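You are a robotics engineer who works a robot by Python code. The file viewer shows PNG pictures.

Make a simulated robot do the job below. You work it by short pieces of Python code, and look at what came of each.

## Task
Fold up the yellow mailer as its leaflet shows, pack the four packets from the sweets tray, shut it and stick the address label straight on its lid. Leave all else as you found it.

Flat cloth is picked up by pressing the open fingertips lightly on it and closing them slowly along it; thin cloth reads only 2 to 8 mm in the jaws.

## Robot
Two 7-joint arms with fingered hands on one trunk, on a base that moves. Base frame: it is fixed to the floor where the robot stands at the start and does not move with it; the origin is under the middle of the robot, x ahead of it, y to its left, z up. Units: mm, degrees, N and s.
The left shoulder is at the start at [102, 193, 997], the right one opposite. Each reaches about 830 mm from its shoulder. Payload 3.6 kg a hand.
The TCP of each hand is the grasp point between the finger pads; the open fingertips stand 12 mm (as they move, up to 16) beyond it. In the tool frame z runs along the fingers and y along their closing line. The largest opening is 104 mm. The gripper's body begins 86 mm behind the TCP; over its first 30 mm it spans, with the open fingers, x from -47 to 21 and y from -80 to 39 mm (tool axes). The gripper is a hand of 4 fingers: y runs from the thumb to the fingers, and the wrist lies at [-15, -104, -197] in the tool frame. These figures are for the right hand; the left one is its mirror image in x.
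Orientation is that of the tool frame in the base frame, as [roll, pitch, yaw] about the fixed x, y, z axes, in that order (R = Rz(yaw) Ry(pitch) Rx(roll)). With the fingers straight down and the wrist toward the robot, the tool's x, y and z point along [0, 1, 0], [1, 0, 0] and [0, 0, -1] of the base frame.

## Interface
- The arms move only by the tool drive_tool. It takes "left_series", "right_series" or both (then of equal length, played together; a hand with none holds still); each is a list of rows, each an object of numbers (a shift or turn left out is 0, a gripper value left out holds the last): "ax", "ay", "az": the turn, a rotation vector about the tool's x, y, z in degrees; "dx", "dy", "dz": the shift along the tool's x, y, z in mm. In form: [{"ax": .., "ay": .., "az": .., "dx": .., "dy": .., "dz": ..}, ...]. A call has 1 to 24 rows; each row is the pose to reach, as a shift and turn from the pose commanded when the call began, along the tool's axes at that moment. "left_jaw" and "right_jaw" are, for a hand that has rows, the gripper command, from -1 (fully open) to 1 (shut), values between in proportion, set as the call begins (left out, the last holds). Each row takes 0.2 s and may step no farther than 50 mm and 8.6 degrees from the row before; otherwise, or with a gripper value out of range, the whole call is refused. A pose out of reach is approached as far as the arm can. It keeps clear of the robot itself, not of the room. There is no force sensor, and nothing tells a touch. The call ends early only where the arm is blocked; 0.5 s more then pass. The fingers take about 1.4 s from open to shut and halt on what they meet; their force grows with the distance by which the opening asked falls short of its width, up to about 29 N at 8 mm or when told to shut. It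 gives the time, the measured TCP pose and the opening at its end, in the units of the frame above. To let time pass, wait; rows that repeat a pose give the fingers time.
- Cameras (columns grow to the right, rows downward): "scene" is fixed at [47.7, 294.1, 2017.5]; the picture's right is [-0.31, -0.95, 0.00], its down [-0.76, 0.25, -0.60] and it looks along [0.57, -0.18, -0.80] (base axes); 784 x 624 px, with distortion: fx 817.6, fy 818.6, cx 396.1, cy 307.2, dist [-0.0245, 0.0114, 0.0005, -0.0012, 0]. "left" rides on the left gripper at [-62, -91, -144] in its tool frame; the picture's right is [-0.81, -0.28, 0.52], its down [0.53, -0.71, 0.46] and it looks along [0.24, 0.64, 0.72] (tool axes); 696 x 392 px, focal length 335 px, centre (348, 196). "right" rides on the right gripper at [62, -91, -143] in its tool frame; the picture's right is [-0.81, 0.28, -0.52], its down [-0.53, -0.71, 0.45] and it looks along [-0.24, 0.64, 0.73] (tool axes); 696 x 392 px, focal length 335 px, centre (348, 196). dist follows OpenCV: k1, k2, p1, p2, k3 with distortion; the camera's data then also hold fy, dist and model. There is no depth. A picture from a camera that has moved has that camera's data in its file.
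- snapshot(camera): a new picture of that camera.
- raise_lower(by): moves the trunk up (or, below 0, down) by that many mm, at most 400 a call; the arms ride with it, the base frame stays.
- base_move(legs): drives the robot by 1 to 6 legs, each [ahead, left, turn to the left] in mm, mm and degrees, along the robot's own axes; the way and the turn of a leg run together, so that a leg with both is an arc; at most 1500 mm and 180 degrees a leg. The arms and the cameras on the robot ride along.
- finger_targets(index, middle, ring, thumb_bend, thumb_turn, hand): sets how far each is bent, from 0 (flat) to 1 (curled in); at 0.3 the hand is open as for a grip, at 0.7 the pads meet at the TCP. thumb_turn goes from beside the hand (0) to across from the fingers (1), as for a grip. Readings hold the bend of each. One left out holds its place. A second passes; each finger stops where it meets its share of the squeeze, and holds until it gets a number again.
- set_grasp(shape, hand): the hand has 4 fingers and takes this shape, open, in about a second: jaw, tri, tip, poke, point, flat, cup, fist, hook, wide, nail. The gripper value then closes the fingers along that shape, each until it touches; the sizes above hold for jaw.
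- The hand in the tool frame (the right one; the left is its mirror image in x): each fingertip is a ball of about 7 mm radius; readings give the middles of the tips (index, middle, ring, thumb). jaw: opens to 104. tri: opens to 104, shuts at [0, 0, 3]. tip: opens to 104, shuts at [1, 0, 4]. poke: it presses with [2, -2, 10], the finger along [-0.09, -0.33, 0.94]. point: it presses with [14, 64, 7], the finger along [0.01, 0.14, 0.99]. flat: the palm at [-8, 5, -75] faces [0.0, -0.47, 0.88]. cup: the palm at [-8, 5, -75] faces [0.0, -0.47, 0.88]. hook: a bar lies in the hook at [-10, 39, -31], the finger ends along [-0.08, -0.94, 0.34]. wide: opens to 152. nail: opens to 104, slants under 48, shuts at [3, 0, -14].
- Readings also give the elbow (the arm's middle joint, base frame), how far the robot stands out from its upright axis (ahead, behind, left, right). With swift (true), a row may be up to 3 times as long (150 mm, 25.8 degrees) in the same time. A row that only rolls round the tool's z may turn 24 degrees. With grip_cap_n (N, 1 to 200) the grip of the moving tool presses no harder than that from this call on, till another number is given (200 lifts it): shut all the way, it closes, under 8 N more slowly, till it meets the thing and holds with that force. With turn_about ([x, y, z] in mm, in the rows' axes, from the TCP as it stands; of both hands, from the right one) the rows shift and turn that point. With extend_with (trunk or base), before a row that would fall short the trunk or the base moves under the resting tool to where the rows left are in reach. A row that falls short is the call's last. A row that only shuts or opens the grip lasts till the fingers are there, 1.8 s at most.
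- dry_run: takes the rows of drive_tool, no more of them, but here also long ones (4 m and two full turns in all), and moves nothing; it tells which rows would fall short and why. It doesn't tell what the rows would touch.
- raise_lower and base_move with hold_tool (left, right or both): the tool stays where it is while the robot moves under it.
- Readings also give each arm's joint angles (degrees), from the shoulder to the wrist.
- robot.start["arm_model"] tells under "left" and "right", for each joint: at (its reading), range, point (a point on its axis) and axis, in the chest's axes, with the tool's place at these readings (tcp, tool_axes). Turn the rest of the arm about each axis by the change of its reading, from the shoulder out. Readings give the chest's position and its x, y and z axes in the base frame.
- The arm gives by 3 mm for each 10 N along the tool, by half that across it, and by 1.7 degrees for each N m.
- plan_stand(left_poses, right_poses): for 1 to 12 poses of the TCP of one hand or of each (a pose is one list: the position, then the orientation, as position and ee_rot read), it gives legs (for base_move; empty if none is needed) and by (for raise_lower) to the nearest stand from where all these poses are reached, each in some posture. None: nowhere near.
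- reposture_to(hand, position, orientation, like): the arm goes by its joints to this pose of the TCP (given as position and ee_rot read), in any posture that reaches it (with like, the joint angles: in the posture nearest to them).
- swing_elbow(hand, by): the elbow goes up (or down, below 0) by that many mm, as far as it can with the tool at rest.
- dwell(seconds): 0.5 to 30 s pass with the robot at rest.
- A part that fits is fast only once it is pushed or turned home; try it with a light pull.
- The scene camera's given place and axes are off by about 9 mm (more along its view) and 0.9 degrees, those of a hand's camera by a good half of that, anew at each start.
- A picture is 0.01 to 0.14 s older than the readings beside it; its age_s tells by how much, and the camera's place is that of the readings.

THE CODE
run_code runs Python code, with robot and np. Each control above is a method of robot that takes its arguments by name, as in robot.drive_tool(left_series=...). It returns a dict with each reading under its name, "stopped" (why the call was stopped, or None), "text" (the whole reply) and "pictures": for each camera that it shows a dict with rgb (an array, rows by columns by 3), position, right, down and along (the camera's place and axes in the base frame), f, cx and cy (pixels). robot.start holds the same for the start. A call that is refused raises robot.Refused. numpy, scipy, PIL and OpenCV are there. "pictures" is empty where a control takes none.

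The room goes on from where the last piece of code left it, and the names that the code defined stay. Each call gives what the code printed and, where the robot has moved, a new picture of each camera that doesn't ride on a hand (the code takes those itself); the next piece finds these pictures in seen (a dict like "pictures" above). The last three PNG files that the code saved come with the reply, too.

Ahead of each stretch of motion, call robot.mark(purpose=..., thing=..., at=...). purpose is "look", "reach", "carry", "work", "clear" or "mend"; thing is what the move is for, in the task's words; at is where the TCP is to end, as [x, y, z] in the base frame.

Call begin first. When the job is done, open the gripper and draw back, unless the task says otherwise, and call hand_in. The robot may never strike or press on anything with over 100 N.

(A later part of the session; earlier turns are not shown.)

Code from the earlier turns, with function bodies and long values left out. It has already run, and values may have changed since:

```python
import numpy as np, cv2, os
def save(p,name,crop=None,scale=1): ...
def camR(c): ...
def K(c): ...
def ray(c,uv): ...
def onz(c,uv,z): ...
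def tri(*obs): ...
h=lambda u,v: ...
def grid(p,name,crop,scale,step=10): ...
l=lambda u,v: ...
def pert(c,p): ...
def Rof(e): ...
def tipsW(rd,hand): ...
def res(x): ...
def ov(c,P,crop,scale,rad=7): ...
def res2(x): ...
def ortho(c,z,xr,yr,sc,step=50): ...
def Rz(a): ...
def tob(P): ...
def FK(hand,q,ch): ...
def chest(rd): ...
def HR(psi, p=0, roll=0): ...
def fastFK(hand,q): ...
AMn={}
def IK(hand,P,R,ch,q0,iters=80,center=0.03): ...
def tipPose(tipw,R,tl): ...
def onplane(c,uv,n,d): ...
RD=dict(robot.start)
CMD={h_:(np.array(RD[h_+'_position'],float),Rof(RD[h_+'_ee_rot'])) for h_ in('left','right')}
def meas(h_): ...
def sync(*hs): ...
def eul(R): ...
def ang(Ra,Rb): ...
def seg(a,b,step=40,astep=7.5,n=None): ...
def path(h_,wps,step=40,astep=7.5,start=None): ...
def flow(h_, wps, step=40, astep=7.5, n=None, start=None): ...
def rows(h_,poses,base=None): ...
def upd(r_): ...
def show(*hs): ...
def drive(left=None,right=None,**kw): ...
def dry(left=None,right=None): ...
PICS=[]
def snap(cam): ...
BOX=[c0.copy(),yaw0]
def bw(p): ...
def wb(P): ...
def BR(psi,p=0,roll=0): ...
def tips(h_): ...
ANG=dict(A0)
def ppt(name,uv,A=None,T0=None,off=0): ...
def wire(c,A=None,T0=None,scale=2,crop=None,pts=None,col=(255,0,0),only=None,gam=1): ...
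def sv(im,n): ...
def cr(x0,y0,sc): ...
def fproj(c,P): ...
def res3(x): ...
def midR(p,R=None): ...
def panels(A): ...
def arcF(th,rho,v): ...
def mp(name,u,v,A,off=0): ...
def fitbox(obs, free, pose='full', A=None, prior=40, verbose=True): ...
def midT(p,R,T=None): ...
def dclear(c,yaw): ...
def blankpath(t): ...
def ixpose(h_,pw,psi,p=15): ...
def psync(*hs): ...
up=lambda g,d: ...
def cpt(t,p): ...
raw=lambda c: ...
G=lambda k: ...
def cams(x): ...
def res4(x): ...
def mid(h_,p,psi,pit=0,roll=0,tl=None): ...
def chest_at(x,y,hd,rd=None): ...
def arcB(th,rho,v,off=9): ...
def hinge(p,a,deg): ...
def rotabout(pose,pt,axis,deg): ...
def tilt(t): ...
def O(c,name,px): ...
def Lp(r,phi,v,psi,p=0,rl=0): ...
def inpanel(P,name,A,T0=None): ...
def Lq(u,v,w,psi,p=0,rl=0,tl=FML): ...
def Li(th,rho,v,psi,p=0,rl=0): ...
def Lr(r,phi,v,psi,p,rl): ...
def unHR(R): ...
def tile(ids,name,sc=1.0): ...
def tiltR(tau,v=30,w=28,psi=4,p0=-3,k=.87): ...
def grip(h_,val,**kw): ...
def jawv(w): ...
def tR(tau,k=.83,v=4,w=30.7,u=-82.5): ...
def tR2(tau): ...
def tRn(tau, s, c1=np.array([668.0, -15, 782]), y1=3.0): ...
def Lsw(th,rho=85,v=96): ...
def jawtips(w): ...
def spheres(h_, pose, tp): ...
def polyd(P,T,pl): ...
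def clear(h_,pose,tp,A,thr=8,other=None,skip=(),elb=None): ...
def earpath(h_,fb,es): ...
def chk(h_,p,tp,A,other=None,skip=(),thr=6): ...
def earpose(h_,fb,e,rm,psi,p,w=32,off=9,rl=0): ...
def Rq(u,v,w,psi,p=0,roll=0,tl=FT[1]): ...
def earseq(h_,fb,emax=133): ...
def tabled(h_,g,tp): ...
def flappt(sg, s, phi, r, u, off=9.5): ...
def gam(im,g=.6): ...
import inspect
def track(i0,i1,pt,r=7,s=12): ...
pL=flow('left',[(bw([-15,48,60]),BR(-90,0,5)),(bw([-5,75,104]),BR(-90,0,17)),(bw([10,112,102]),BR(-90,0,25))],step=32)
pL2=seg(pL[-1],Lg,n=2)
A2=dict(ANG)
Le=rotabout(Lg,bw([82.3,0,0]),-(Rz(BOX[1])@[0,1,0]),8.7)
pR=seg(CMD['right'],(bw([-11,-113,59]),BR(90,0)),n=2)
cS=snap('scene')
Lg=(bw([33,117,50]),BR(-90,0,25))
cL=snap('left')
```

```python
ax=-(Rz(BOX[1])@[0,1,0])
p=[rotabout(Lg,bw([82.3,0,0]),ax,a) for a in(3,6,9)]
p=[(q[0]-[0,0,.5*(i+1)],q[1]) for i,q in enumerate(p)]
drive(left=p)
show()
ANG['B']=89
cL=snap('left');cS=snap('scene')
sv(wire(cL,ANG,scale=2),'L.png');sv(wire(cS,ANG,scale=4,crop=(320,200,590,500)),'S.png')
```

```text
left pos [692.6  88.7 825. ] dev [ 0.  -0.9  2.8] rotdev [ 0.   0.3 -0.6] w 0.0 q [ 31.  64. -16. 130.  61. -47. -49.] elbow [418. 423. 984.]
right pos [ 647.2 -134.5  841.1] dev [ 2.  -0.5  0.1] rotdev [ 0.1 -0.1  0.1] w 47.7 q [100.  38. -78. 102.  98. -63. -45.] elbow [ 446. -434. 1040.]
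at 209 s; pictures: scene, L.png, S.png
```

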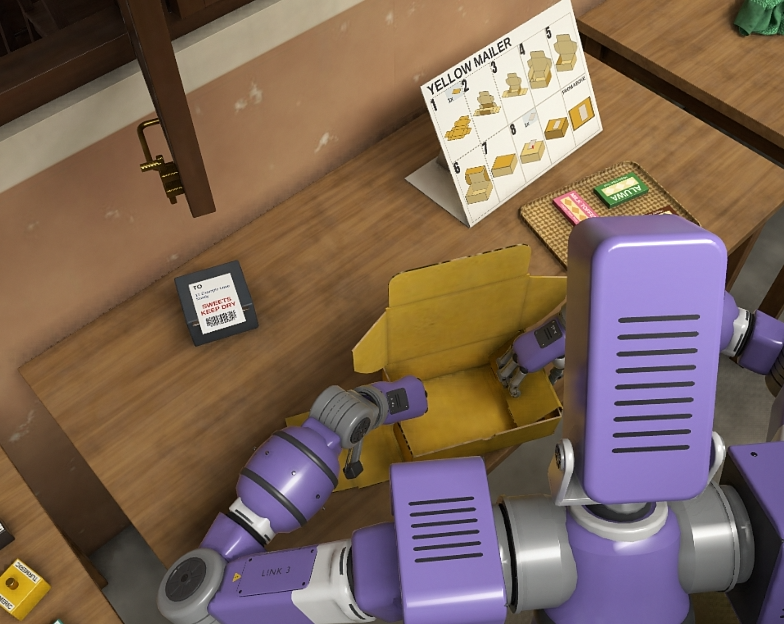

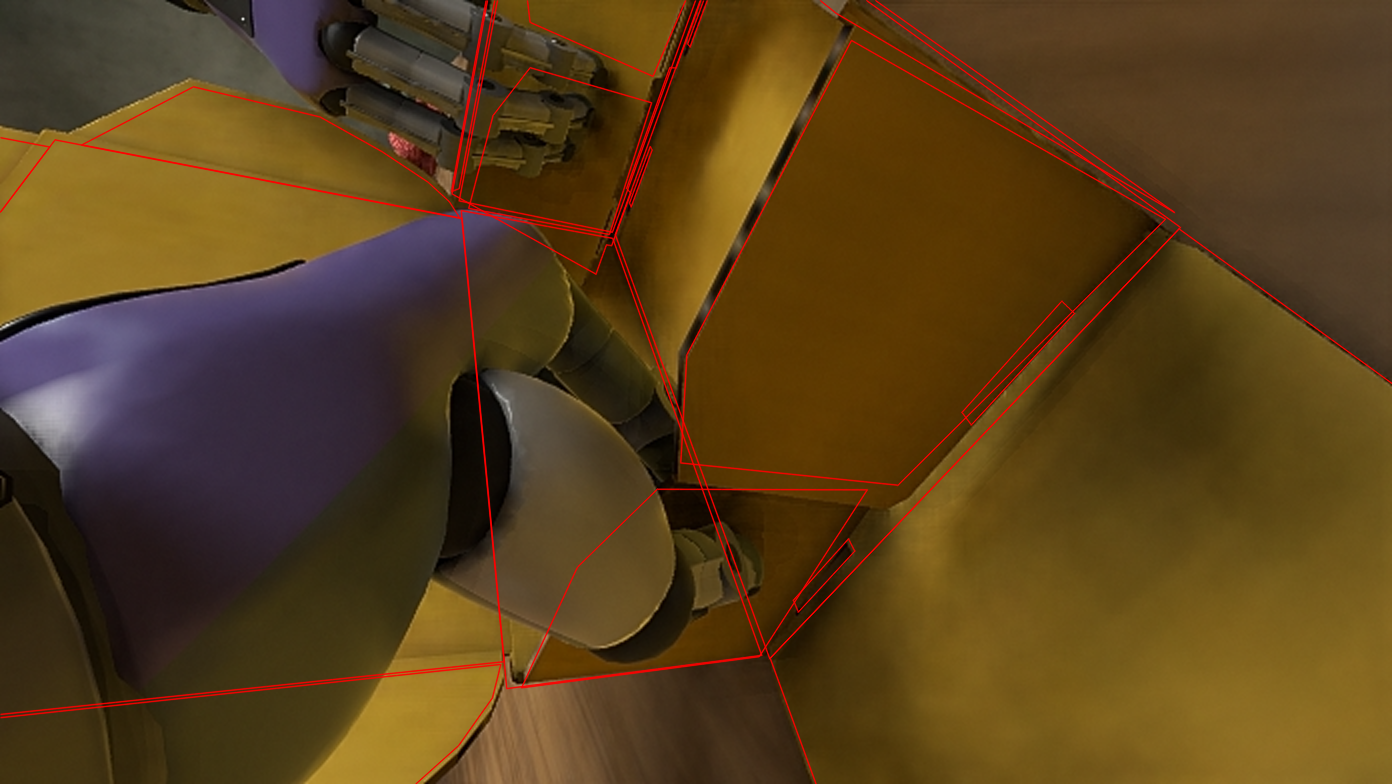

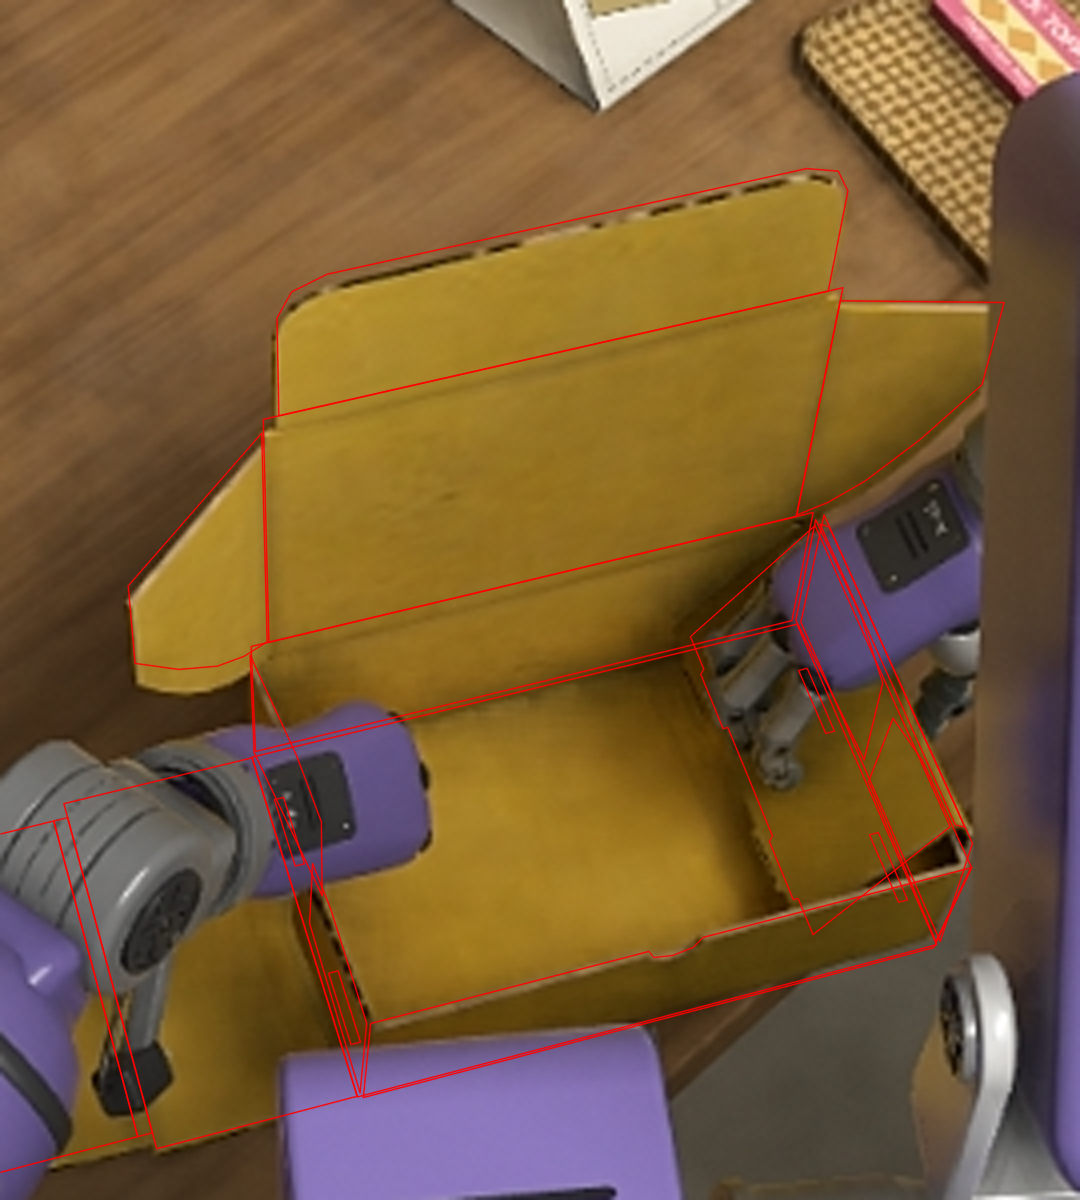

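```python
ANG['B']=90.5
g=(bw([-9,-122.5,42]),BR(90,0))
robot.mark(purpose='work',thing='mailer right inner flap',at=[float(x) for x in g[0]])
drive(right=seg(CMD['right'],g,n=4),right_jaw=1.0)
show('right');print(wb(tips('right')))
grip('right',1.0);show('right');print(wb(tips('right')))
cL=snap('left');cS=snap('scene');cR=snap('right')
A=dict(ANG);A.update(p1R=90,p2R=90)
save(gam(cL['rgb']),'L.png',crop=(150,0,500,200),scale=4);sv(wire(cS,A,scale=4,crop=(320,200,590,500)),'S.png');save(gam(cR['rgb']),'R.png',scale=2)
```

```text
right pos [ 649.1 -146.6  824.6] dev [2.  1.5 0.6] rotdev [ 0.2 -0.1  0.1] w 33.7 q [ 98.  39. -78. 100.  99. -63. -48.] elbow [ 440. -441. 1034.]
[[ -13.4  -90.2   38.7]
 [   3.7  -89.1   39.5]
 [  19.6  -91.4   43.3]
 [  -7.  -137.7   38.8]]
grip right 27.4 t 212.0
right pos [ 647.8 -147.2  823.7] dev [ 0.7  0.9 -0.3] rotdev [0.1 0.1 0.4] w 27.4 q [ 98.  39. -78. 100.  99. -63. -48.] elbow [ 440. -442. 1032.]
[[ -14.2  -94.3   37.4]
 [   3.6  -93.5   38.4]
 [  19.6  -94.7   41.4]
 [  -8.2 -128.9   39.6]]
at 212 s; pictures: scene, L.png, S.png, R.png
```

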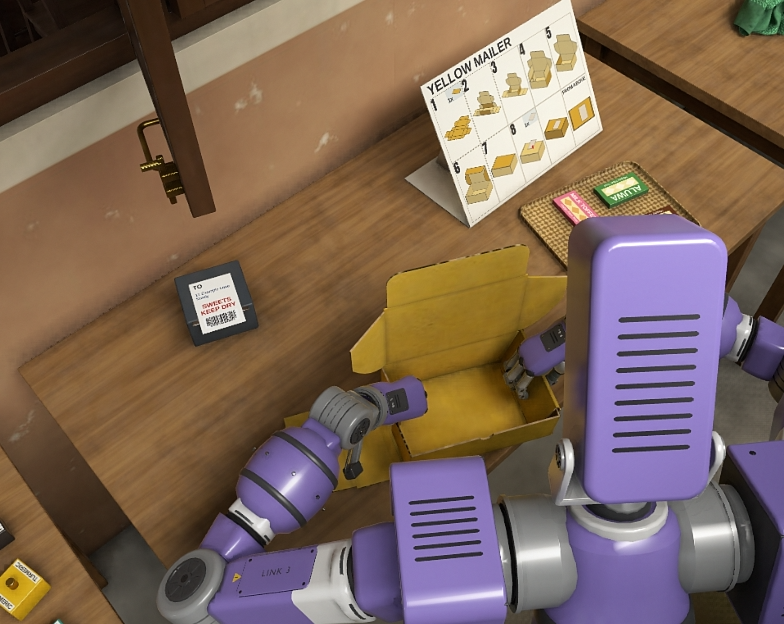

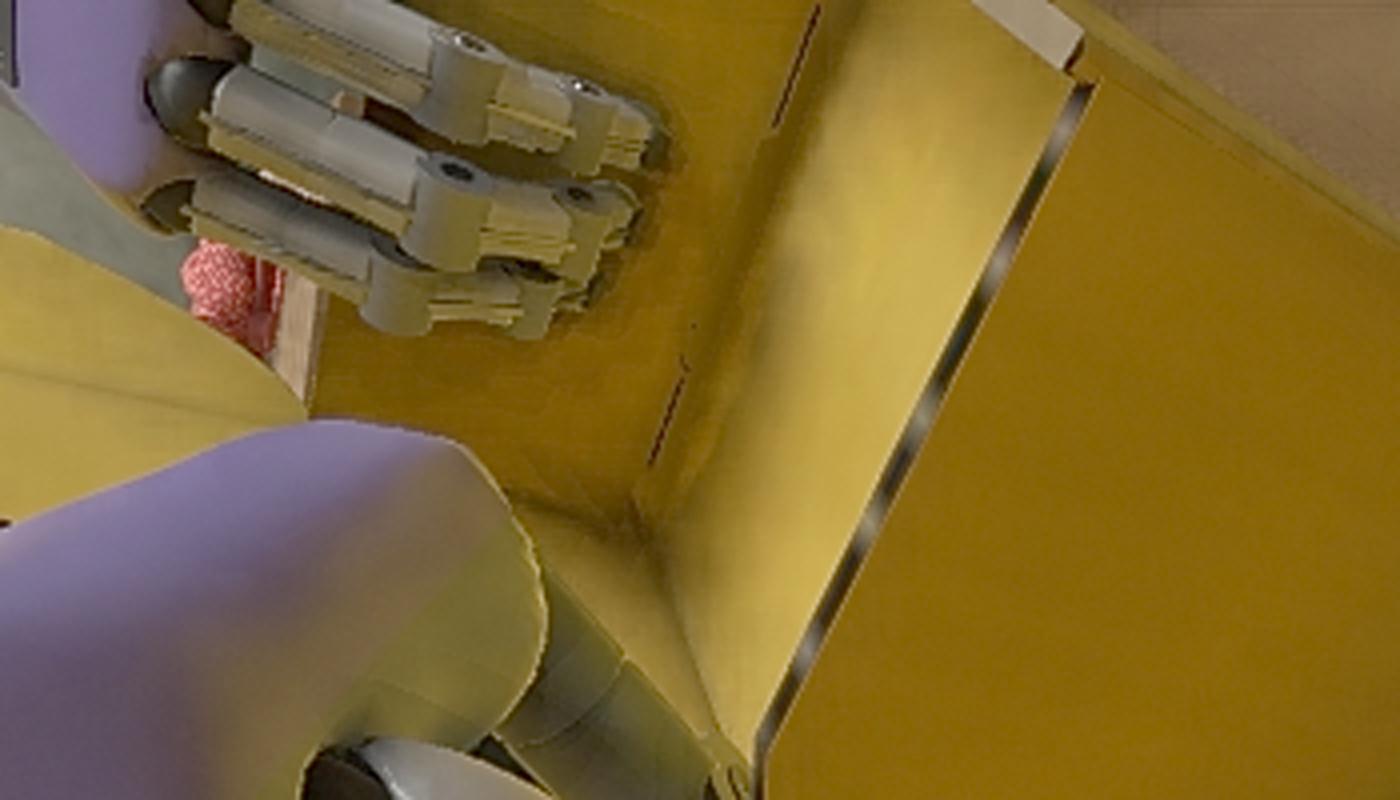

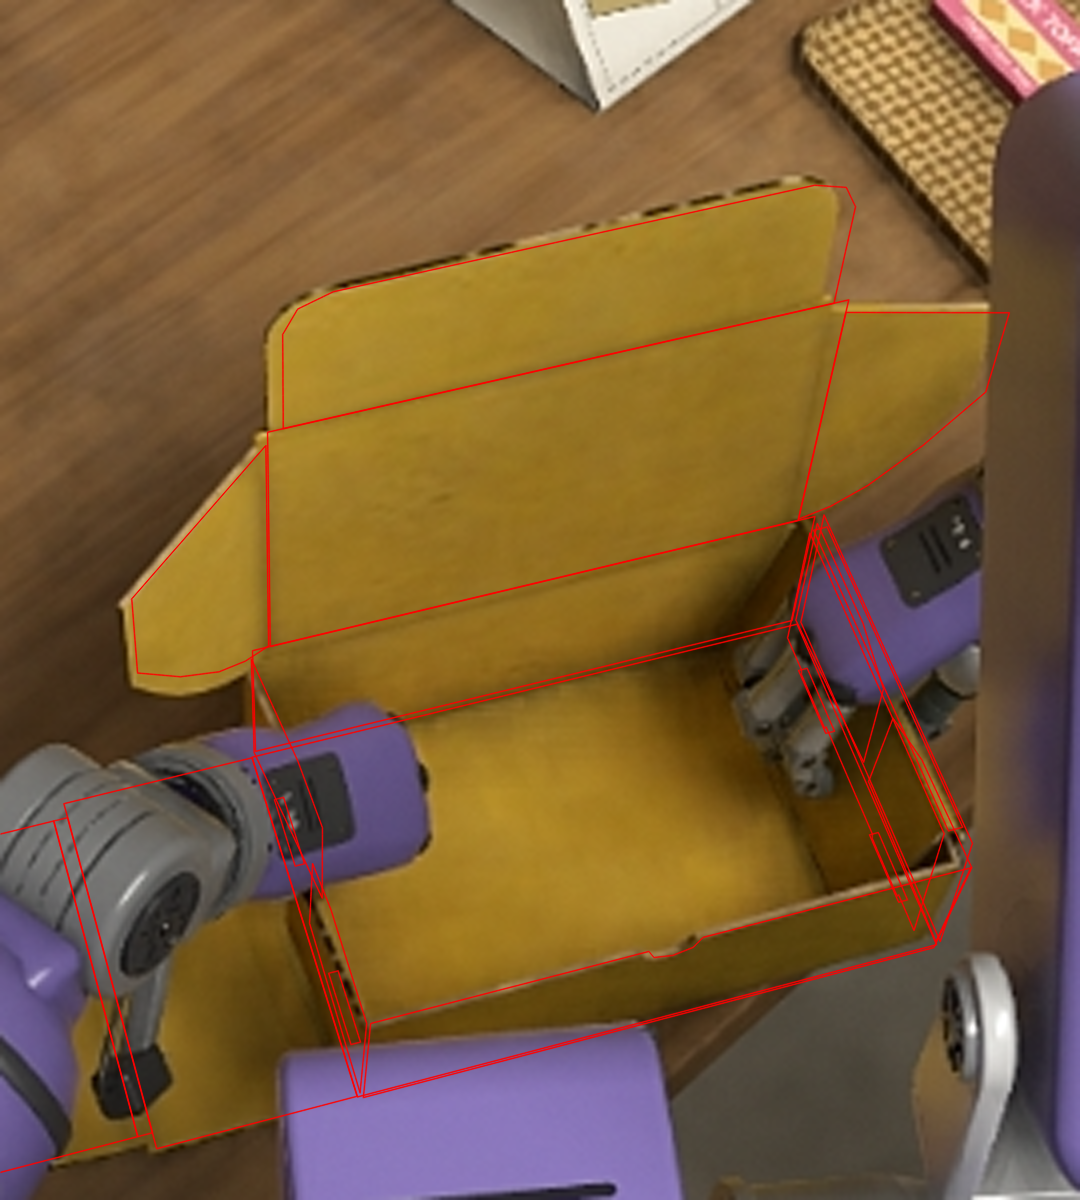

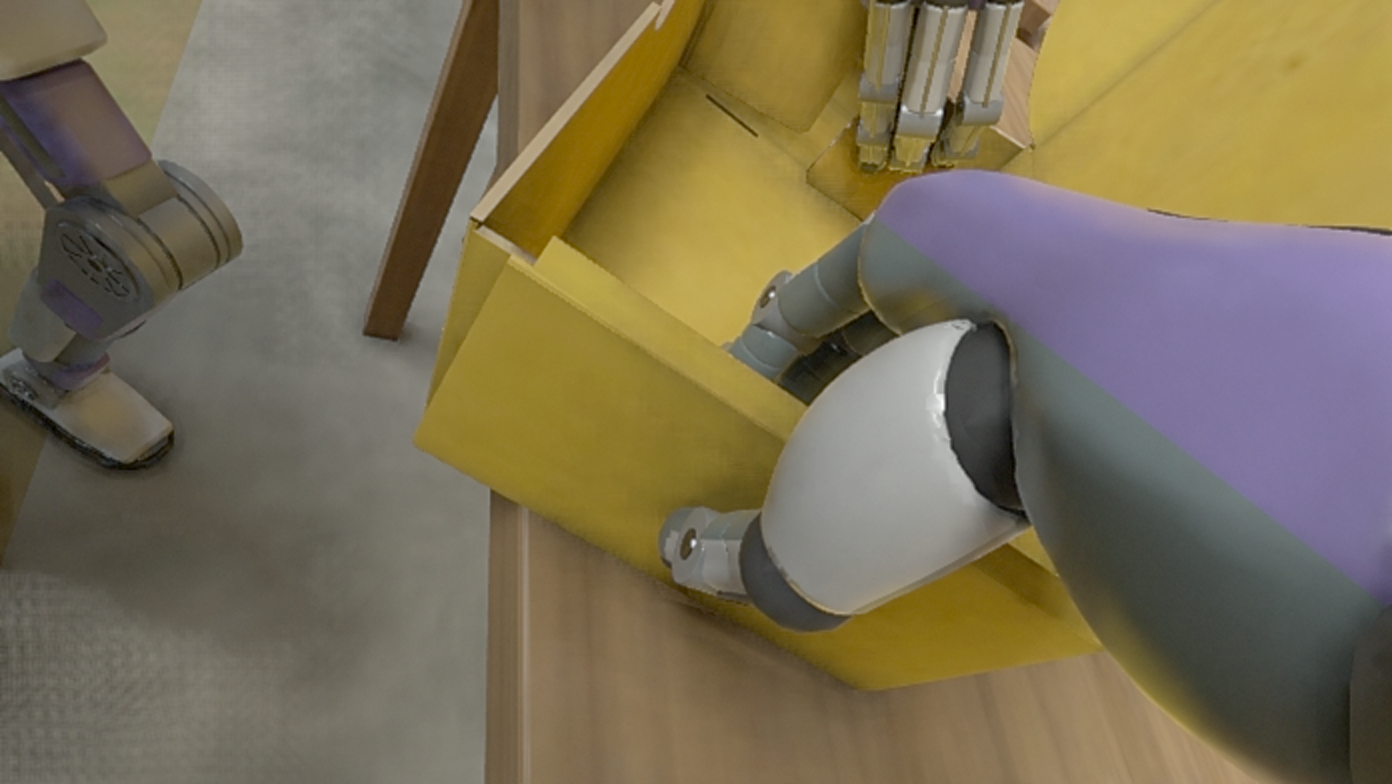

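```python
BOX[0]=bw([0,3,0])
A=dict(ANG);A.update(B=90,p1R=75,p2R=87)
sv(wire(cL,A,scale=7,crop=(210,0,390,150),only=['base','fR','spR','sR','slotRF','slotRB','F','B']),'L.png')
save(gam(cS['rgb'],.7),'S.png',crop=(480,320,575,445),scale=10)
sv(wire(cR,A,scale=5,crop=(190,70,450,270),only=['fR','spR','sR','F','eFR']),'R.png')
```

```text
at 212 s; pictures: L.png, S.png, R.png
```

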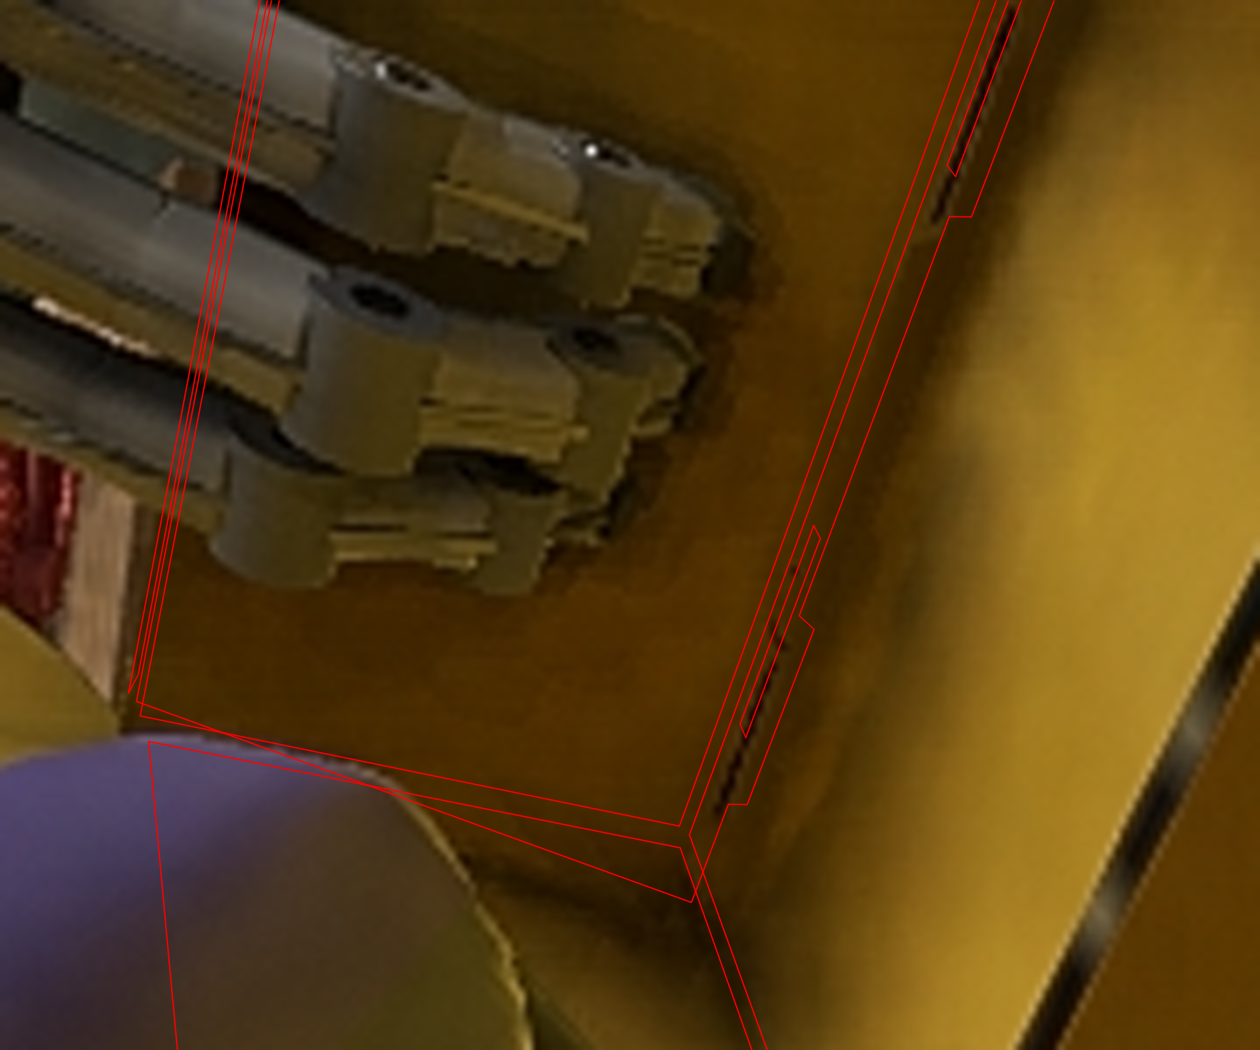

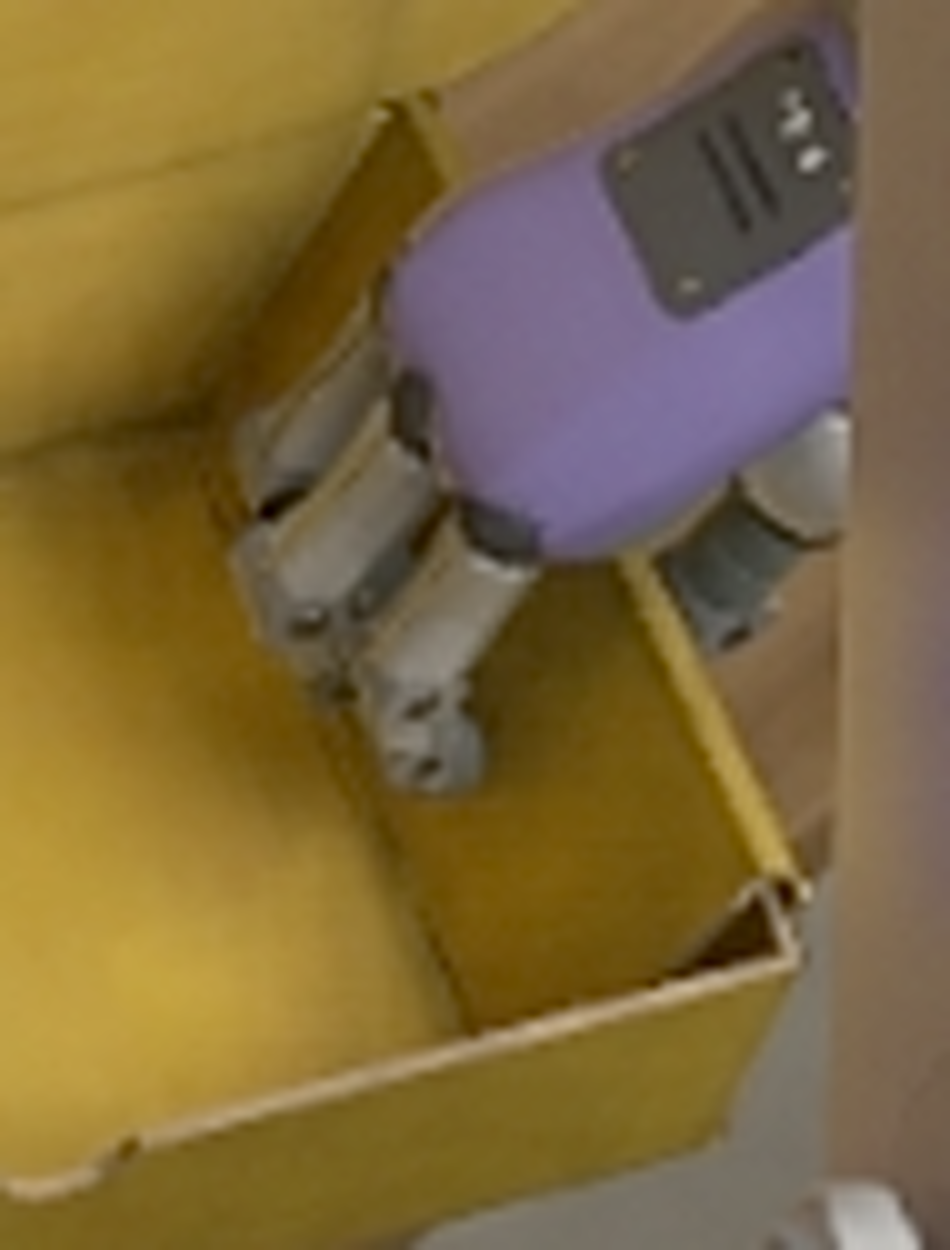

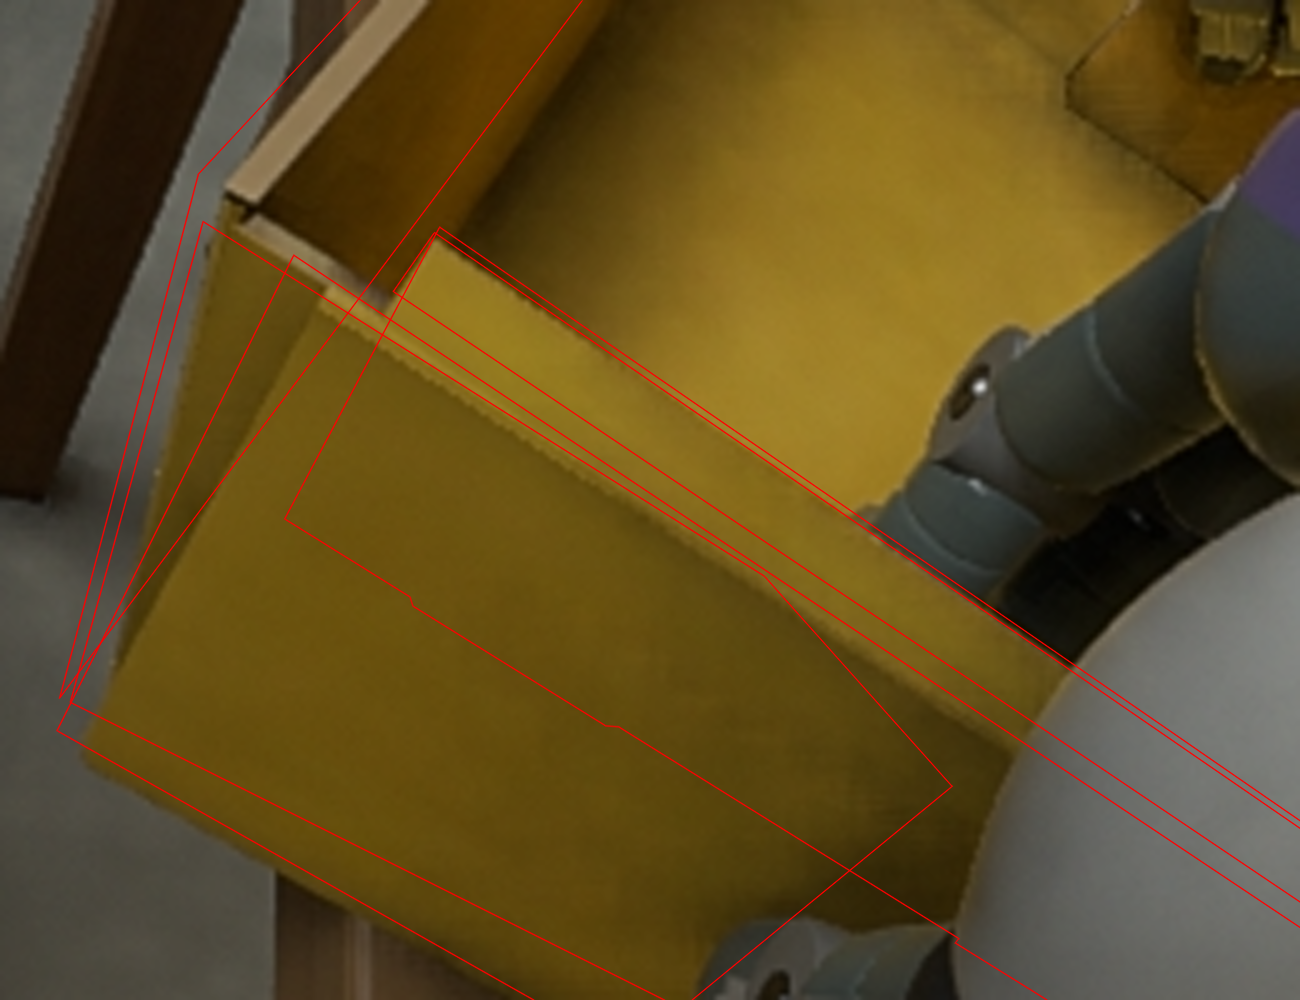

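```python
ids=[(i,c['cam'],round(c['rd']['time'],1)) for i,c in enumerate(PICS)][-12:];print(ids)
iS=[i for i,c,t in ids if c=='scene']
for n,pt,r in [('notch',(487,438),7),('FtopR',(558,415),4),('FbotR',(552,433),4),('FtopL',(411,456),4),('backcorner',(519,331),4),('lidL',(385,309),6),('flapnotch',(357,487),6)]:
    print(n,[(i,)+tuple(track(iS[-1],i,pt,r=r,s=5)) for i in iS[:-1]])
ims=[cv2.resize(gam(PICS[i]['rgb'],.7)[385:450,520:570],None,fx=12,fy=12,interpolation=cv2.INTER_CUBIC) for i in iS[-2:]]
sv(np.hstack(ims),'S.png')
iL=[i for i,c,t in ids if c=='left']
ims=[cv2.resize(gam(PICS[i]['rgb'],.5)[0:160,280:450],None,fx=4,fy=4,interpolation=cv2.INTER_CUBIC) for i in iL[-2:]]
sv(np.hstack(ims),'L.png')
x=cL['rgb'][60:150,280:360].astype(float);x=np.clip((x-np.percentile(x,1,axis=(0,1)))/(np.percentile(x,85,axis=(0,1))-np.percentile(x,1,axis=(0,1))+1)*255,0,255)
sv(cv2.resize(x[:,:,0].astype(np.uint8),None,fx=11,fy=11,interpolation=cv2.INTER_CUBIC),'L2.png')
```

```text
[(142, 'right', 199.0), (143, 'scene', 199.0), (144, 'left', 199.0), (145, 'right', 199.0), (146, 'left', 205.1), (147, 'scene', 205.1), (148, 'left', 208.5), (149, 'left', 209.4), (150, 'scene', 209.4), (151, 'left', 212.0), (152, 'scene', 212.0), (153, 'right', 212.0)]
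notch [(143, array([-0.9,  2. ]), 0.98), (147, array([2.5, 1.1]), 0.97), (150, array([1.8, 0.4]), 0.98)]
FtopR [(143, array([-0.4,  2.9]), 0.97), (147, array([3. , 1.8]), 0.95), (150, array([1.9, 0.5]), 0.96)]
FbotR [(143, array([-0.8,  2. ]), 0.91), (147, array([2.4, 1.1]), 0.93), (150, array([ 1.4, -0.2]), 0.94)]
FtopL [(143, array([-1.2,  1.2]), 0.88), (147, array([2.8, 0.8]), 0.93), (150, array([2. , 0.2]), 0.93)]
backcorner [(143, array([-0.9, -5. ]), 0.81), (147, array([ 1. , -3.2]), 0.73), (150, array([ 1.6, -2.8]), 0.76)]
lidL [(143, array([-0.8, -2.6]), 0.48), (147, array([ 2.6, -2.9]), 0.49), (150, array([ 1.9, -0.5]), 0.97)]
flapnotch [(143, array([-1.8, -0.1]), 0.99), (147, array([ 1.8, -0.2]), 0.97), (150, array([1.4, 0. ]), 0.99)]
at 212 s; pictures: S.png, L.png, L2.png
```

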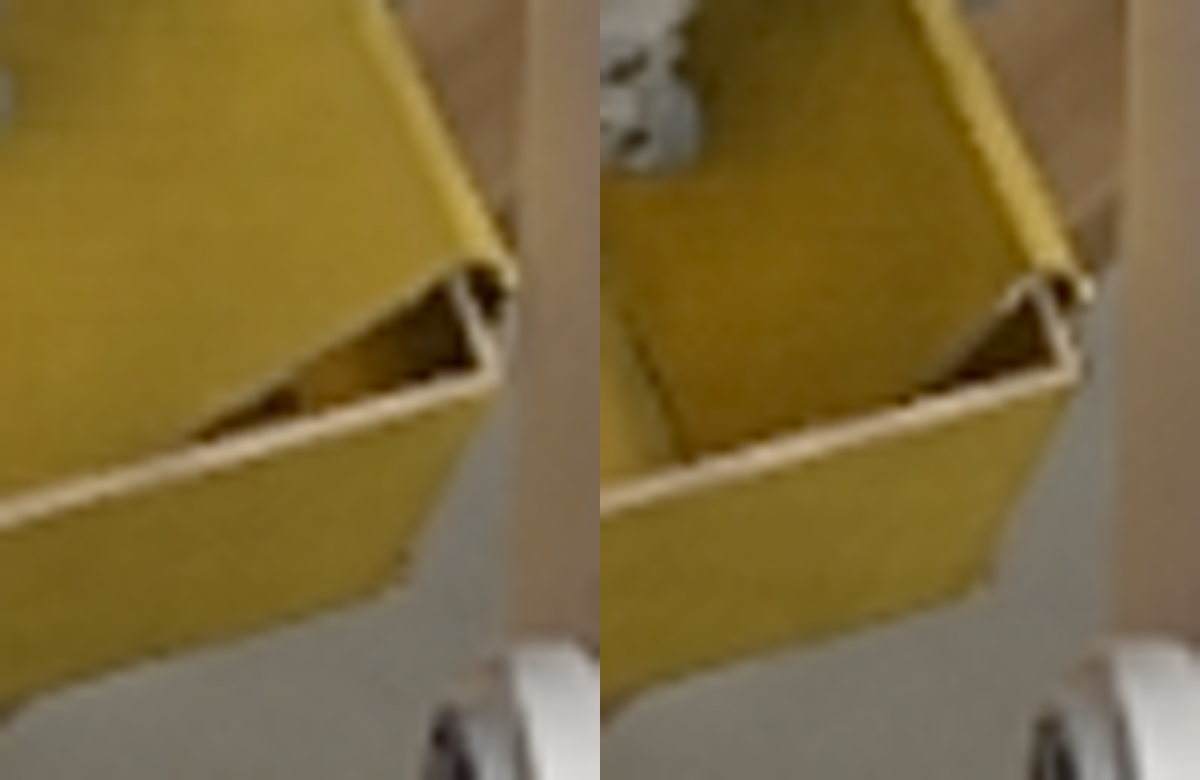

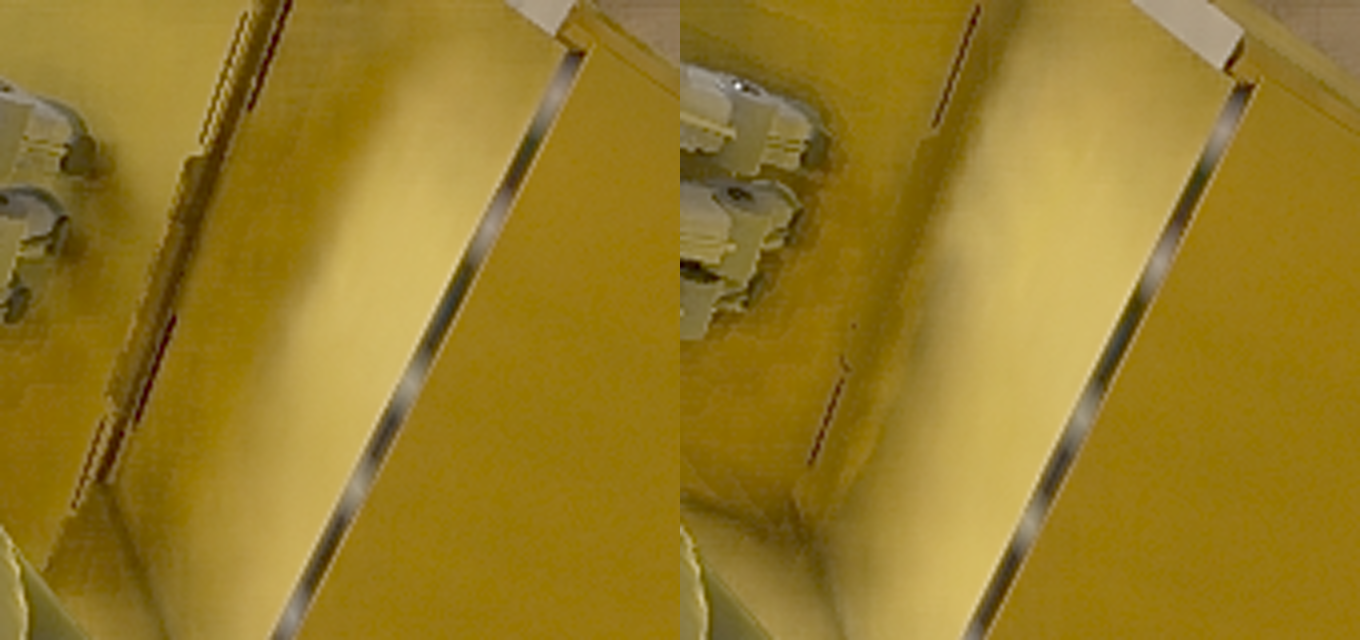

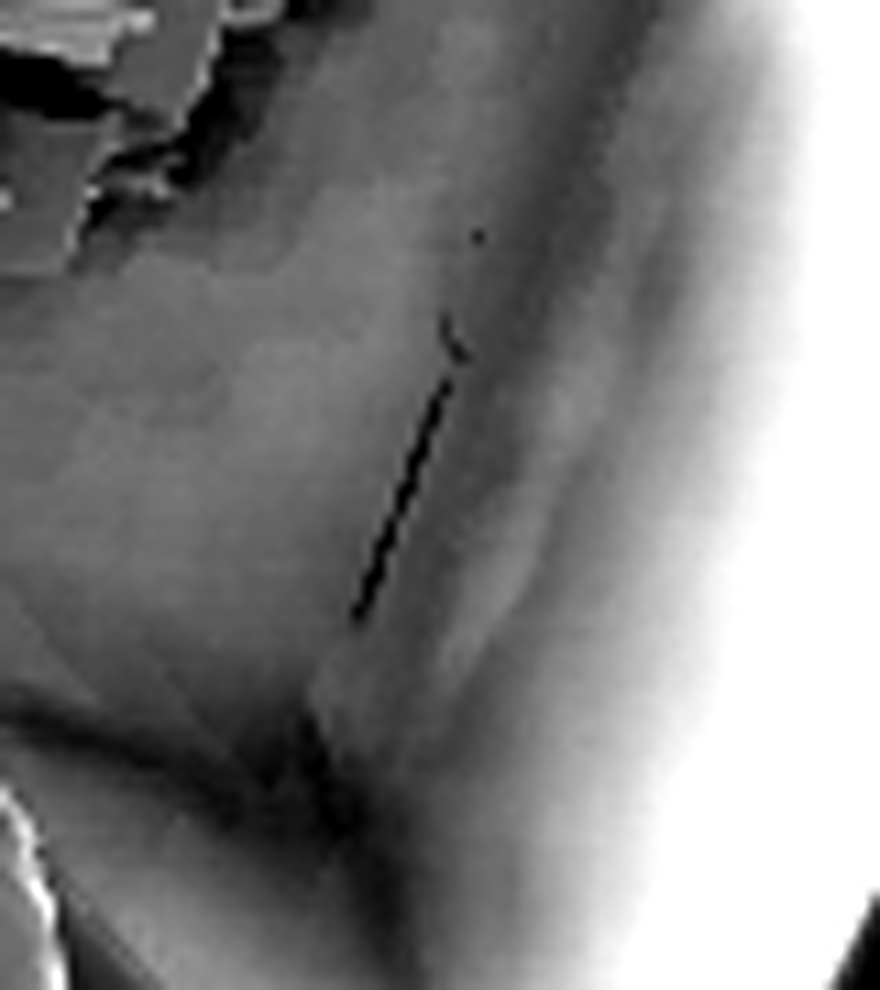

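```python
seenb=set()
for c in PICS:
    for h_ in('left','right'):
        rd=c['rd']
        if h_+'_bend' not in rd: continue
        k=(h_,tuple(np.round(rd[h_+'_bend'],1)))
        if k in seenb: continue
        seenb.add(k);print(h_,rd[h_+'_shape'],rd[h_+'_bend'],rd[h_+'_fingertips'][1],rd[h_+'_fingertips'][3],rd[h_+'_gripper_width'])
ch=chest(RD);print(ch[0],AMn['left']['rg'].T)
for psi in(-10,0,10,20):
  for p_ in(-10,0,10):
    g=Lq(30,119,80,psi,p_,0,np.array([11,70,-1.]))
    q,e,pts=IK('left',g[0],g[1],ch,RD['left_joint angles'])
    print(psi,p_,wb(g[0]),np.round(q),round(e,1),np.round(pts[3]))
```

```text
left jaw [0.3, 0.3, 0.3, 0.3, 0.97] [10.4, 58.6, 4.7] [0.6, -59.6, 2.2] 103.9
right jaw [0.3, 0.3, 0.3, 0.3, 0.97] [-11.2, 58.9, 3.8] [-0.2, -58.3, 2.0] 103.7
left jaw [0.5, 0.5, 0.5, 0.5, 1.0] [11.4, 31.9, 4.0] [-1.0, -34.3, 3.1] 51.5
right flat [0.0, 0.0, 0.0, 0.7, 0.0] [-10.5, 106.0, -19.7] [39.8, 55.8, -46.1] 0.0
left fingers [0.31, 0.0, 0.0, 0.4, 0.19] [11.4, 106.5, -18.8] [-86.5, 8.2, -45.7] 91.4
right fingers [0.22, 0.0, 0.0, 0.7, 0.0] [-10.3, 106.3, -19.4] [39.8, 55.8, -46.1] 42.0
left fingers [0.31, 0.0, 0.0, 0.34, 0.13] [11.4, 106.5, -18.8] [-94.6, 10.5, -63.1] 104.5
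right fingers [0.3, 0.0, 0.0, 0.72, 0.06] [-10.3, 106.3, -19.4] [39.8, 55.8, -46.1] 45.2
left fingers [0.25, 0.0, 0.0, 0.34, 0.13] [11.4, 106.5, -18.8] [-94.6, 10.5, -63.1] 104.0
left jaw [0.4, 0.4, 0.4, 0.4, 0.99] [10.9, 45.3, 3.7] [-0.2, -47.0, 3.5] 78.0
left fingers [0.0, 0.0, 0.0, 0.01, 0.95] [11.1, 106.7, -19.8] [-1.8, -78.2, -7.1] 162.8
right jaw [0.44, 0.44, 0.44, 0.43, 0.99] [-11.2, 41.2, 4.2] [0.0, -40.8, 2.8] 69.2
right jaw [0.7, 0.71, 0.72, 0.68, 1.0] [-10.4, 2.1, 4.4] [0.5, -9.7, 2.2] 0.0
left fingers [0.0, 0.0, 0.0, 0.07, 1.0] [11.1, 106.7, -19.8] [1.4, -77.8, -7.9] 165.6
right jaw [0.36, 0.35, 0.35, 0.01, 1.0] [-12.4, 53.9, 3.4] [-0.1, -53.3, 3.2] 91.7
right jaw [0.36, 0.34, 0.35, 0.36, 0.98] [-11.0, 52.8, 4.2] [-0.4, -53.7, 3.3] 89.6
left fingers [0.01, 0.0, 0.0, 0.02, 0.44] [10.4, 106.1, -20.5] [-76.7, -72.0, -35.9] 165.3
left fingers [0.0, 0.0, 0.0, 0.0, 0.13] [10.7, 106.3, -18.7] [-104.2, -53.0, -76.5] 168.0
right jaw [0.35, 0.36, 0.35, 0.33, 0.98] [-10.6, 52.3, 3.5] [-0.2, -54.4, 3.4] 91.6
right jaw [0.35, 0.33, 0.35, 0.33, 0.98] [-10.4, 54.7, 4.1] [-0.2, -54.4, 3.4] 93.9
right jaw [0.3, 0.29, 0.3, 0.36, 0.97] [-11.1, 60.3, 4.1] [-0.1, -60.1, 1.3] 97.1
right fingers [0.0, 0.0, 0.0, 0.07, 0.97] [-10.3, 106.7, -19.1] [-2.4, -76.3, -5.7] 160.3
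left jaw [0.34, 0.34, 0.34, 0.35, 0.98] [11.6, 54.2, 4.6] [0.6, -52.8, 3.3] 93.4
right fingers [0.0, 0.0, 0.0, 0.05, 0.97] [-11.0, 108.7, -22.3] [-2.4, -76.3, -5.7] 158.4
right fingers [0.15, 0.17, 0.15, 0.33, 0.98] [-10.5, 81.7, -2.2] [4.0, -24.0, 7.0] 89.3
right fingers [0.15, 0.13, 0.15, 0.33, 0.98] [-16.6, 88.5, -6.5] [4.0, -24.0, 7.0] 89.2
right jaw [0.47, 0.44, 0.46, 0.47, 1.0] [-11.5, 40.2, 4.0] [0.8, -39.3, 2.8] 62.1
right jaw [0.57, 0.55, 0.59, 0.53, 1.0] [-11.0, 26.8, 3.4] [0.9, -27.1, 2.0] 40.4
right jaw [0.53, 0.52, 0.55, 0.55, 1.0] [-10.1, 30.5, 3.8] [1.1, -24.2, 1.8] 42.1
right jaw [0.51, 0.51, 0.52, 0.53, 1.0] [-10.1, 30.5, 3.8] [-0.1, -32.9, 3.2] 47.7
left jaw [0.69, 0.71, 0.71, 0.69, 1.0] [10.0, 4.3, 1.5] [-1.5, -8.1, 1.3] 0.0
right jaw [0.55, 0.54, 0.55, 0.65, 1.0] [-12.1, 27.9, 3.3] [-0.1, -7.4, 2.1] 27.4
[ 270.6  -25.1 1140.1] [[ -66.  -23. -147.    2. -164. -115. -172.]
 [ 170.  147.  147.  144.  164.  115.  172.]]
-10 -10 [-40.  120.2  91.2] [ 91.  71. -70. 144.  53. -85.  72.] 3.9 [ 507.  412. 1076.]
-10 0 [-40.8 120.3  79. ] [ 63.  71. -50. 144.  34. -84.  72.] 49.7 [ 474.  422. 1039.]
-10 10 [-39.6 120.1  66.9] [ 22.  53. -15. 144.  12. -85.  52.] 77.0 [381. 397. 933.]
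0 -10 [-39.1 108.   91.2] [103.  66. -82. 144.  52. -90.  88.] 3.1 [ 534.  393. 1086.]
0 0 [-40. 108.  79.] [ 81.  66. -69. 144.  32. -95.  88.] 45.4 [ 514.  397. 1040.]
0 10 [-38.8 108.   66.9] [ 20.  14.  -9. 144.  -8. -97.  23.] 66.8 [317. 233. 826.]
10 -10 [-36.2  96.2  91.2] [111.  60. -90. 143.  53. -95. 102.] 0.0 [ 560.  370. 1098.]
10 0 [-37.  96.  79.] [  32.  -10.   -7.  144.  -26. -113.    6.] 24.1 [354.  96. 824.]
10 10 [-35.8  96.2  66.9] [ 21.  -1. -14. 144. -27. -98.  18.] 44.1 [305. 153. 818.]
20 -10 [-31.2  85.   91.2] [115.  55. -95. 140.  56. -99. 115.] 0.0 [ 581.  345. 1107.]
20 0 [-32.   84.7  79. ] [  33.  -14.  -11.  144.  -39. -112.   12.] 2.5 [352.  69. 830.]
20 10 [-30.9  85.1  66.9] [ 24.  -7. -19. 144. -41. -99.  23.] 11.3 [310. 115. 820.]
at 212 s; pictures: none, as the robot has not moved
```

```python
D=np.array([100.,0,0])
fr=[.12,.37,.63,.88,1]
pL=[(CMD['left'][0]+D*f+[0,0,1.0],CMD['left'][1]) for f in fr];pR=[(CMD['right'][0]+D*f+[0,0,1.0*(f<1)],CMD['right'][1]) for f in fr]
t=dry(left=pL,right=pR)
if 'every row' in t:
    robot.mark(purpose='carry',thing='mailer',at=[float(x) for x in pR[-1][0]])
    drive(left=pL,right=pR);show()
    BOX[0]=BOX[0]+D;ANG.update(B=90,F=85.7,p1R=67,p2R=95)
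    cS=snap('scene');cL=snap('left');cR=snap('right')
    sv(wire(cS,ANG,scale=4,crop=(290,160,580,470)),'S.png');sv(wire(cR,ANG,scale=2),'R.png')
```

```text
every row is in reach
left fingertips at the last pose, as now bent (base frame): [[790.0, 85.0, 817.0], [802.0, 86.0, 828.0], [816.0, 87.0, 840.0], [794.0, 97.0, 823.0]]
right fingertips at the last pose, as now bent (base frame): [[742.0, -120.0, 819.0], [759.0, -120.0, 820.0], [776.0, -121.0, 823.0], [747.0, -155.0, 821.0]]
left pos [792.4  86.7 825.6] dev [-0.2 -2.9  2.4] rotdev [ 0.   0.5 -0.5] w 0.0 q [ 52.  53. -25. 109.  70. -54. -64.] elbow [473. 376. 958.]
right pos [ 745.4 -146.1  823. ] dev [-1.7  2.  -1. ] rotdev [0.2 0.1 0.5] w 27.0 q [101.  24. -76.  69. 104. -70. -63.] elbow [ 496. -374. 1038.]
at 213 s; pictures: scene, S.png, R.png
```

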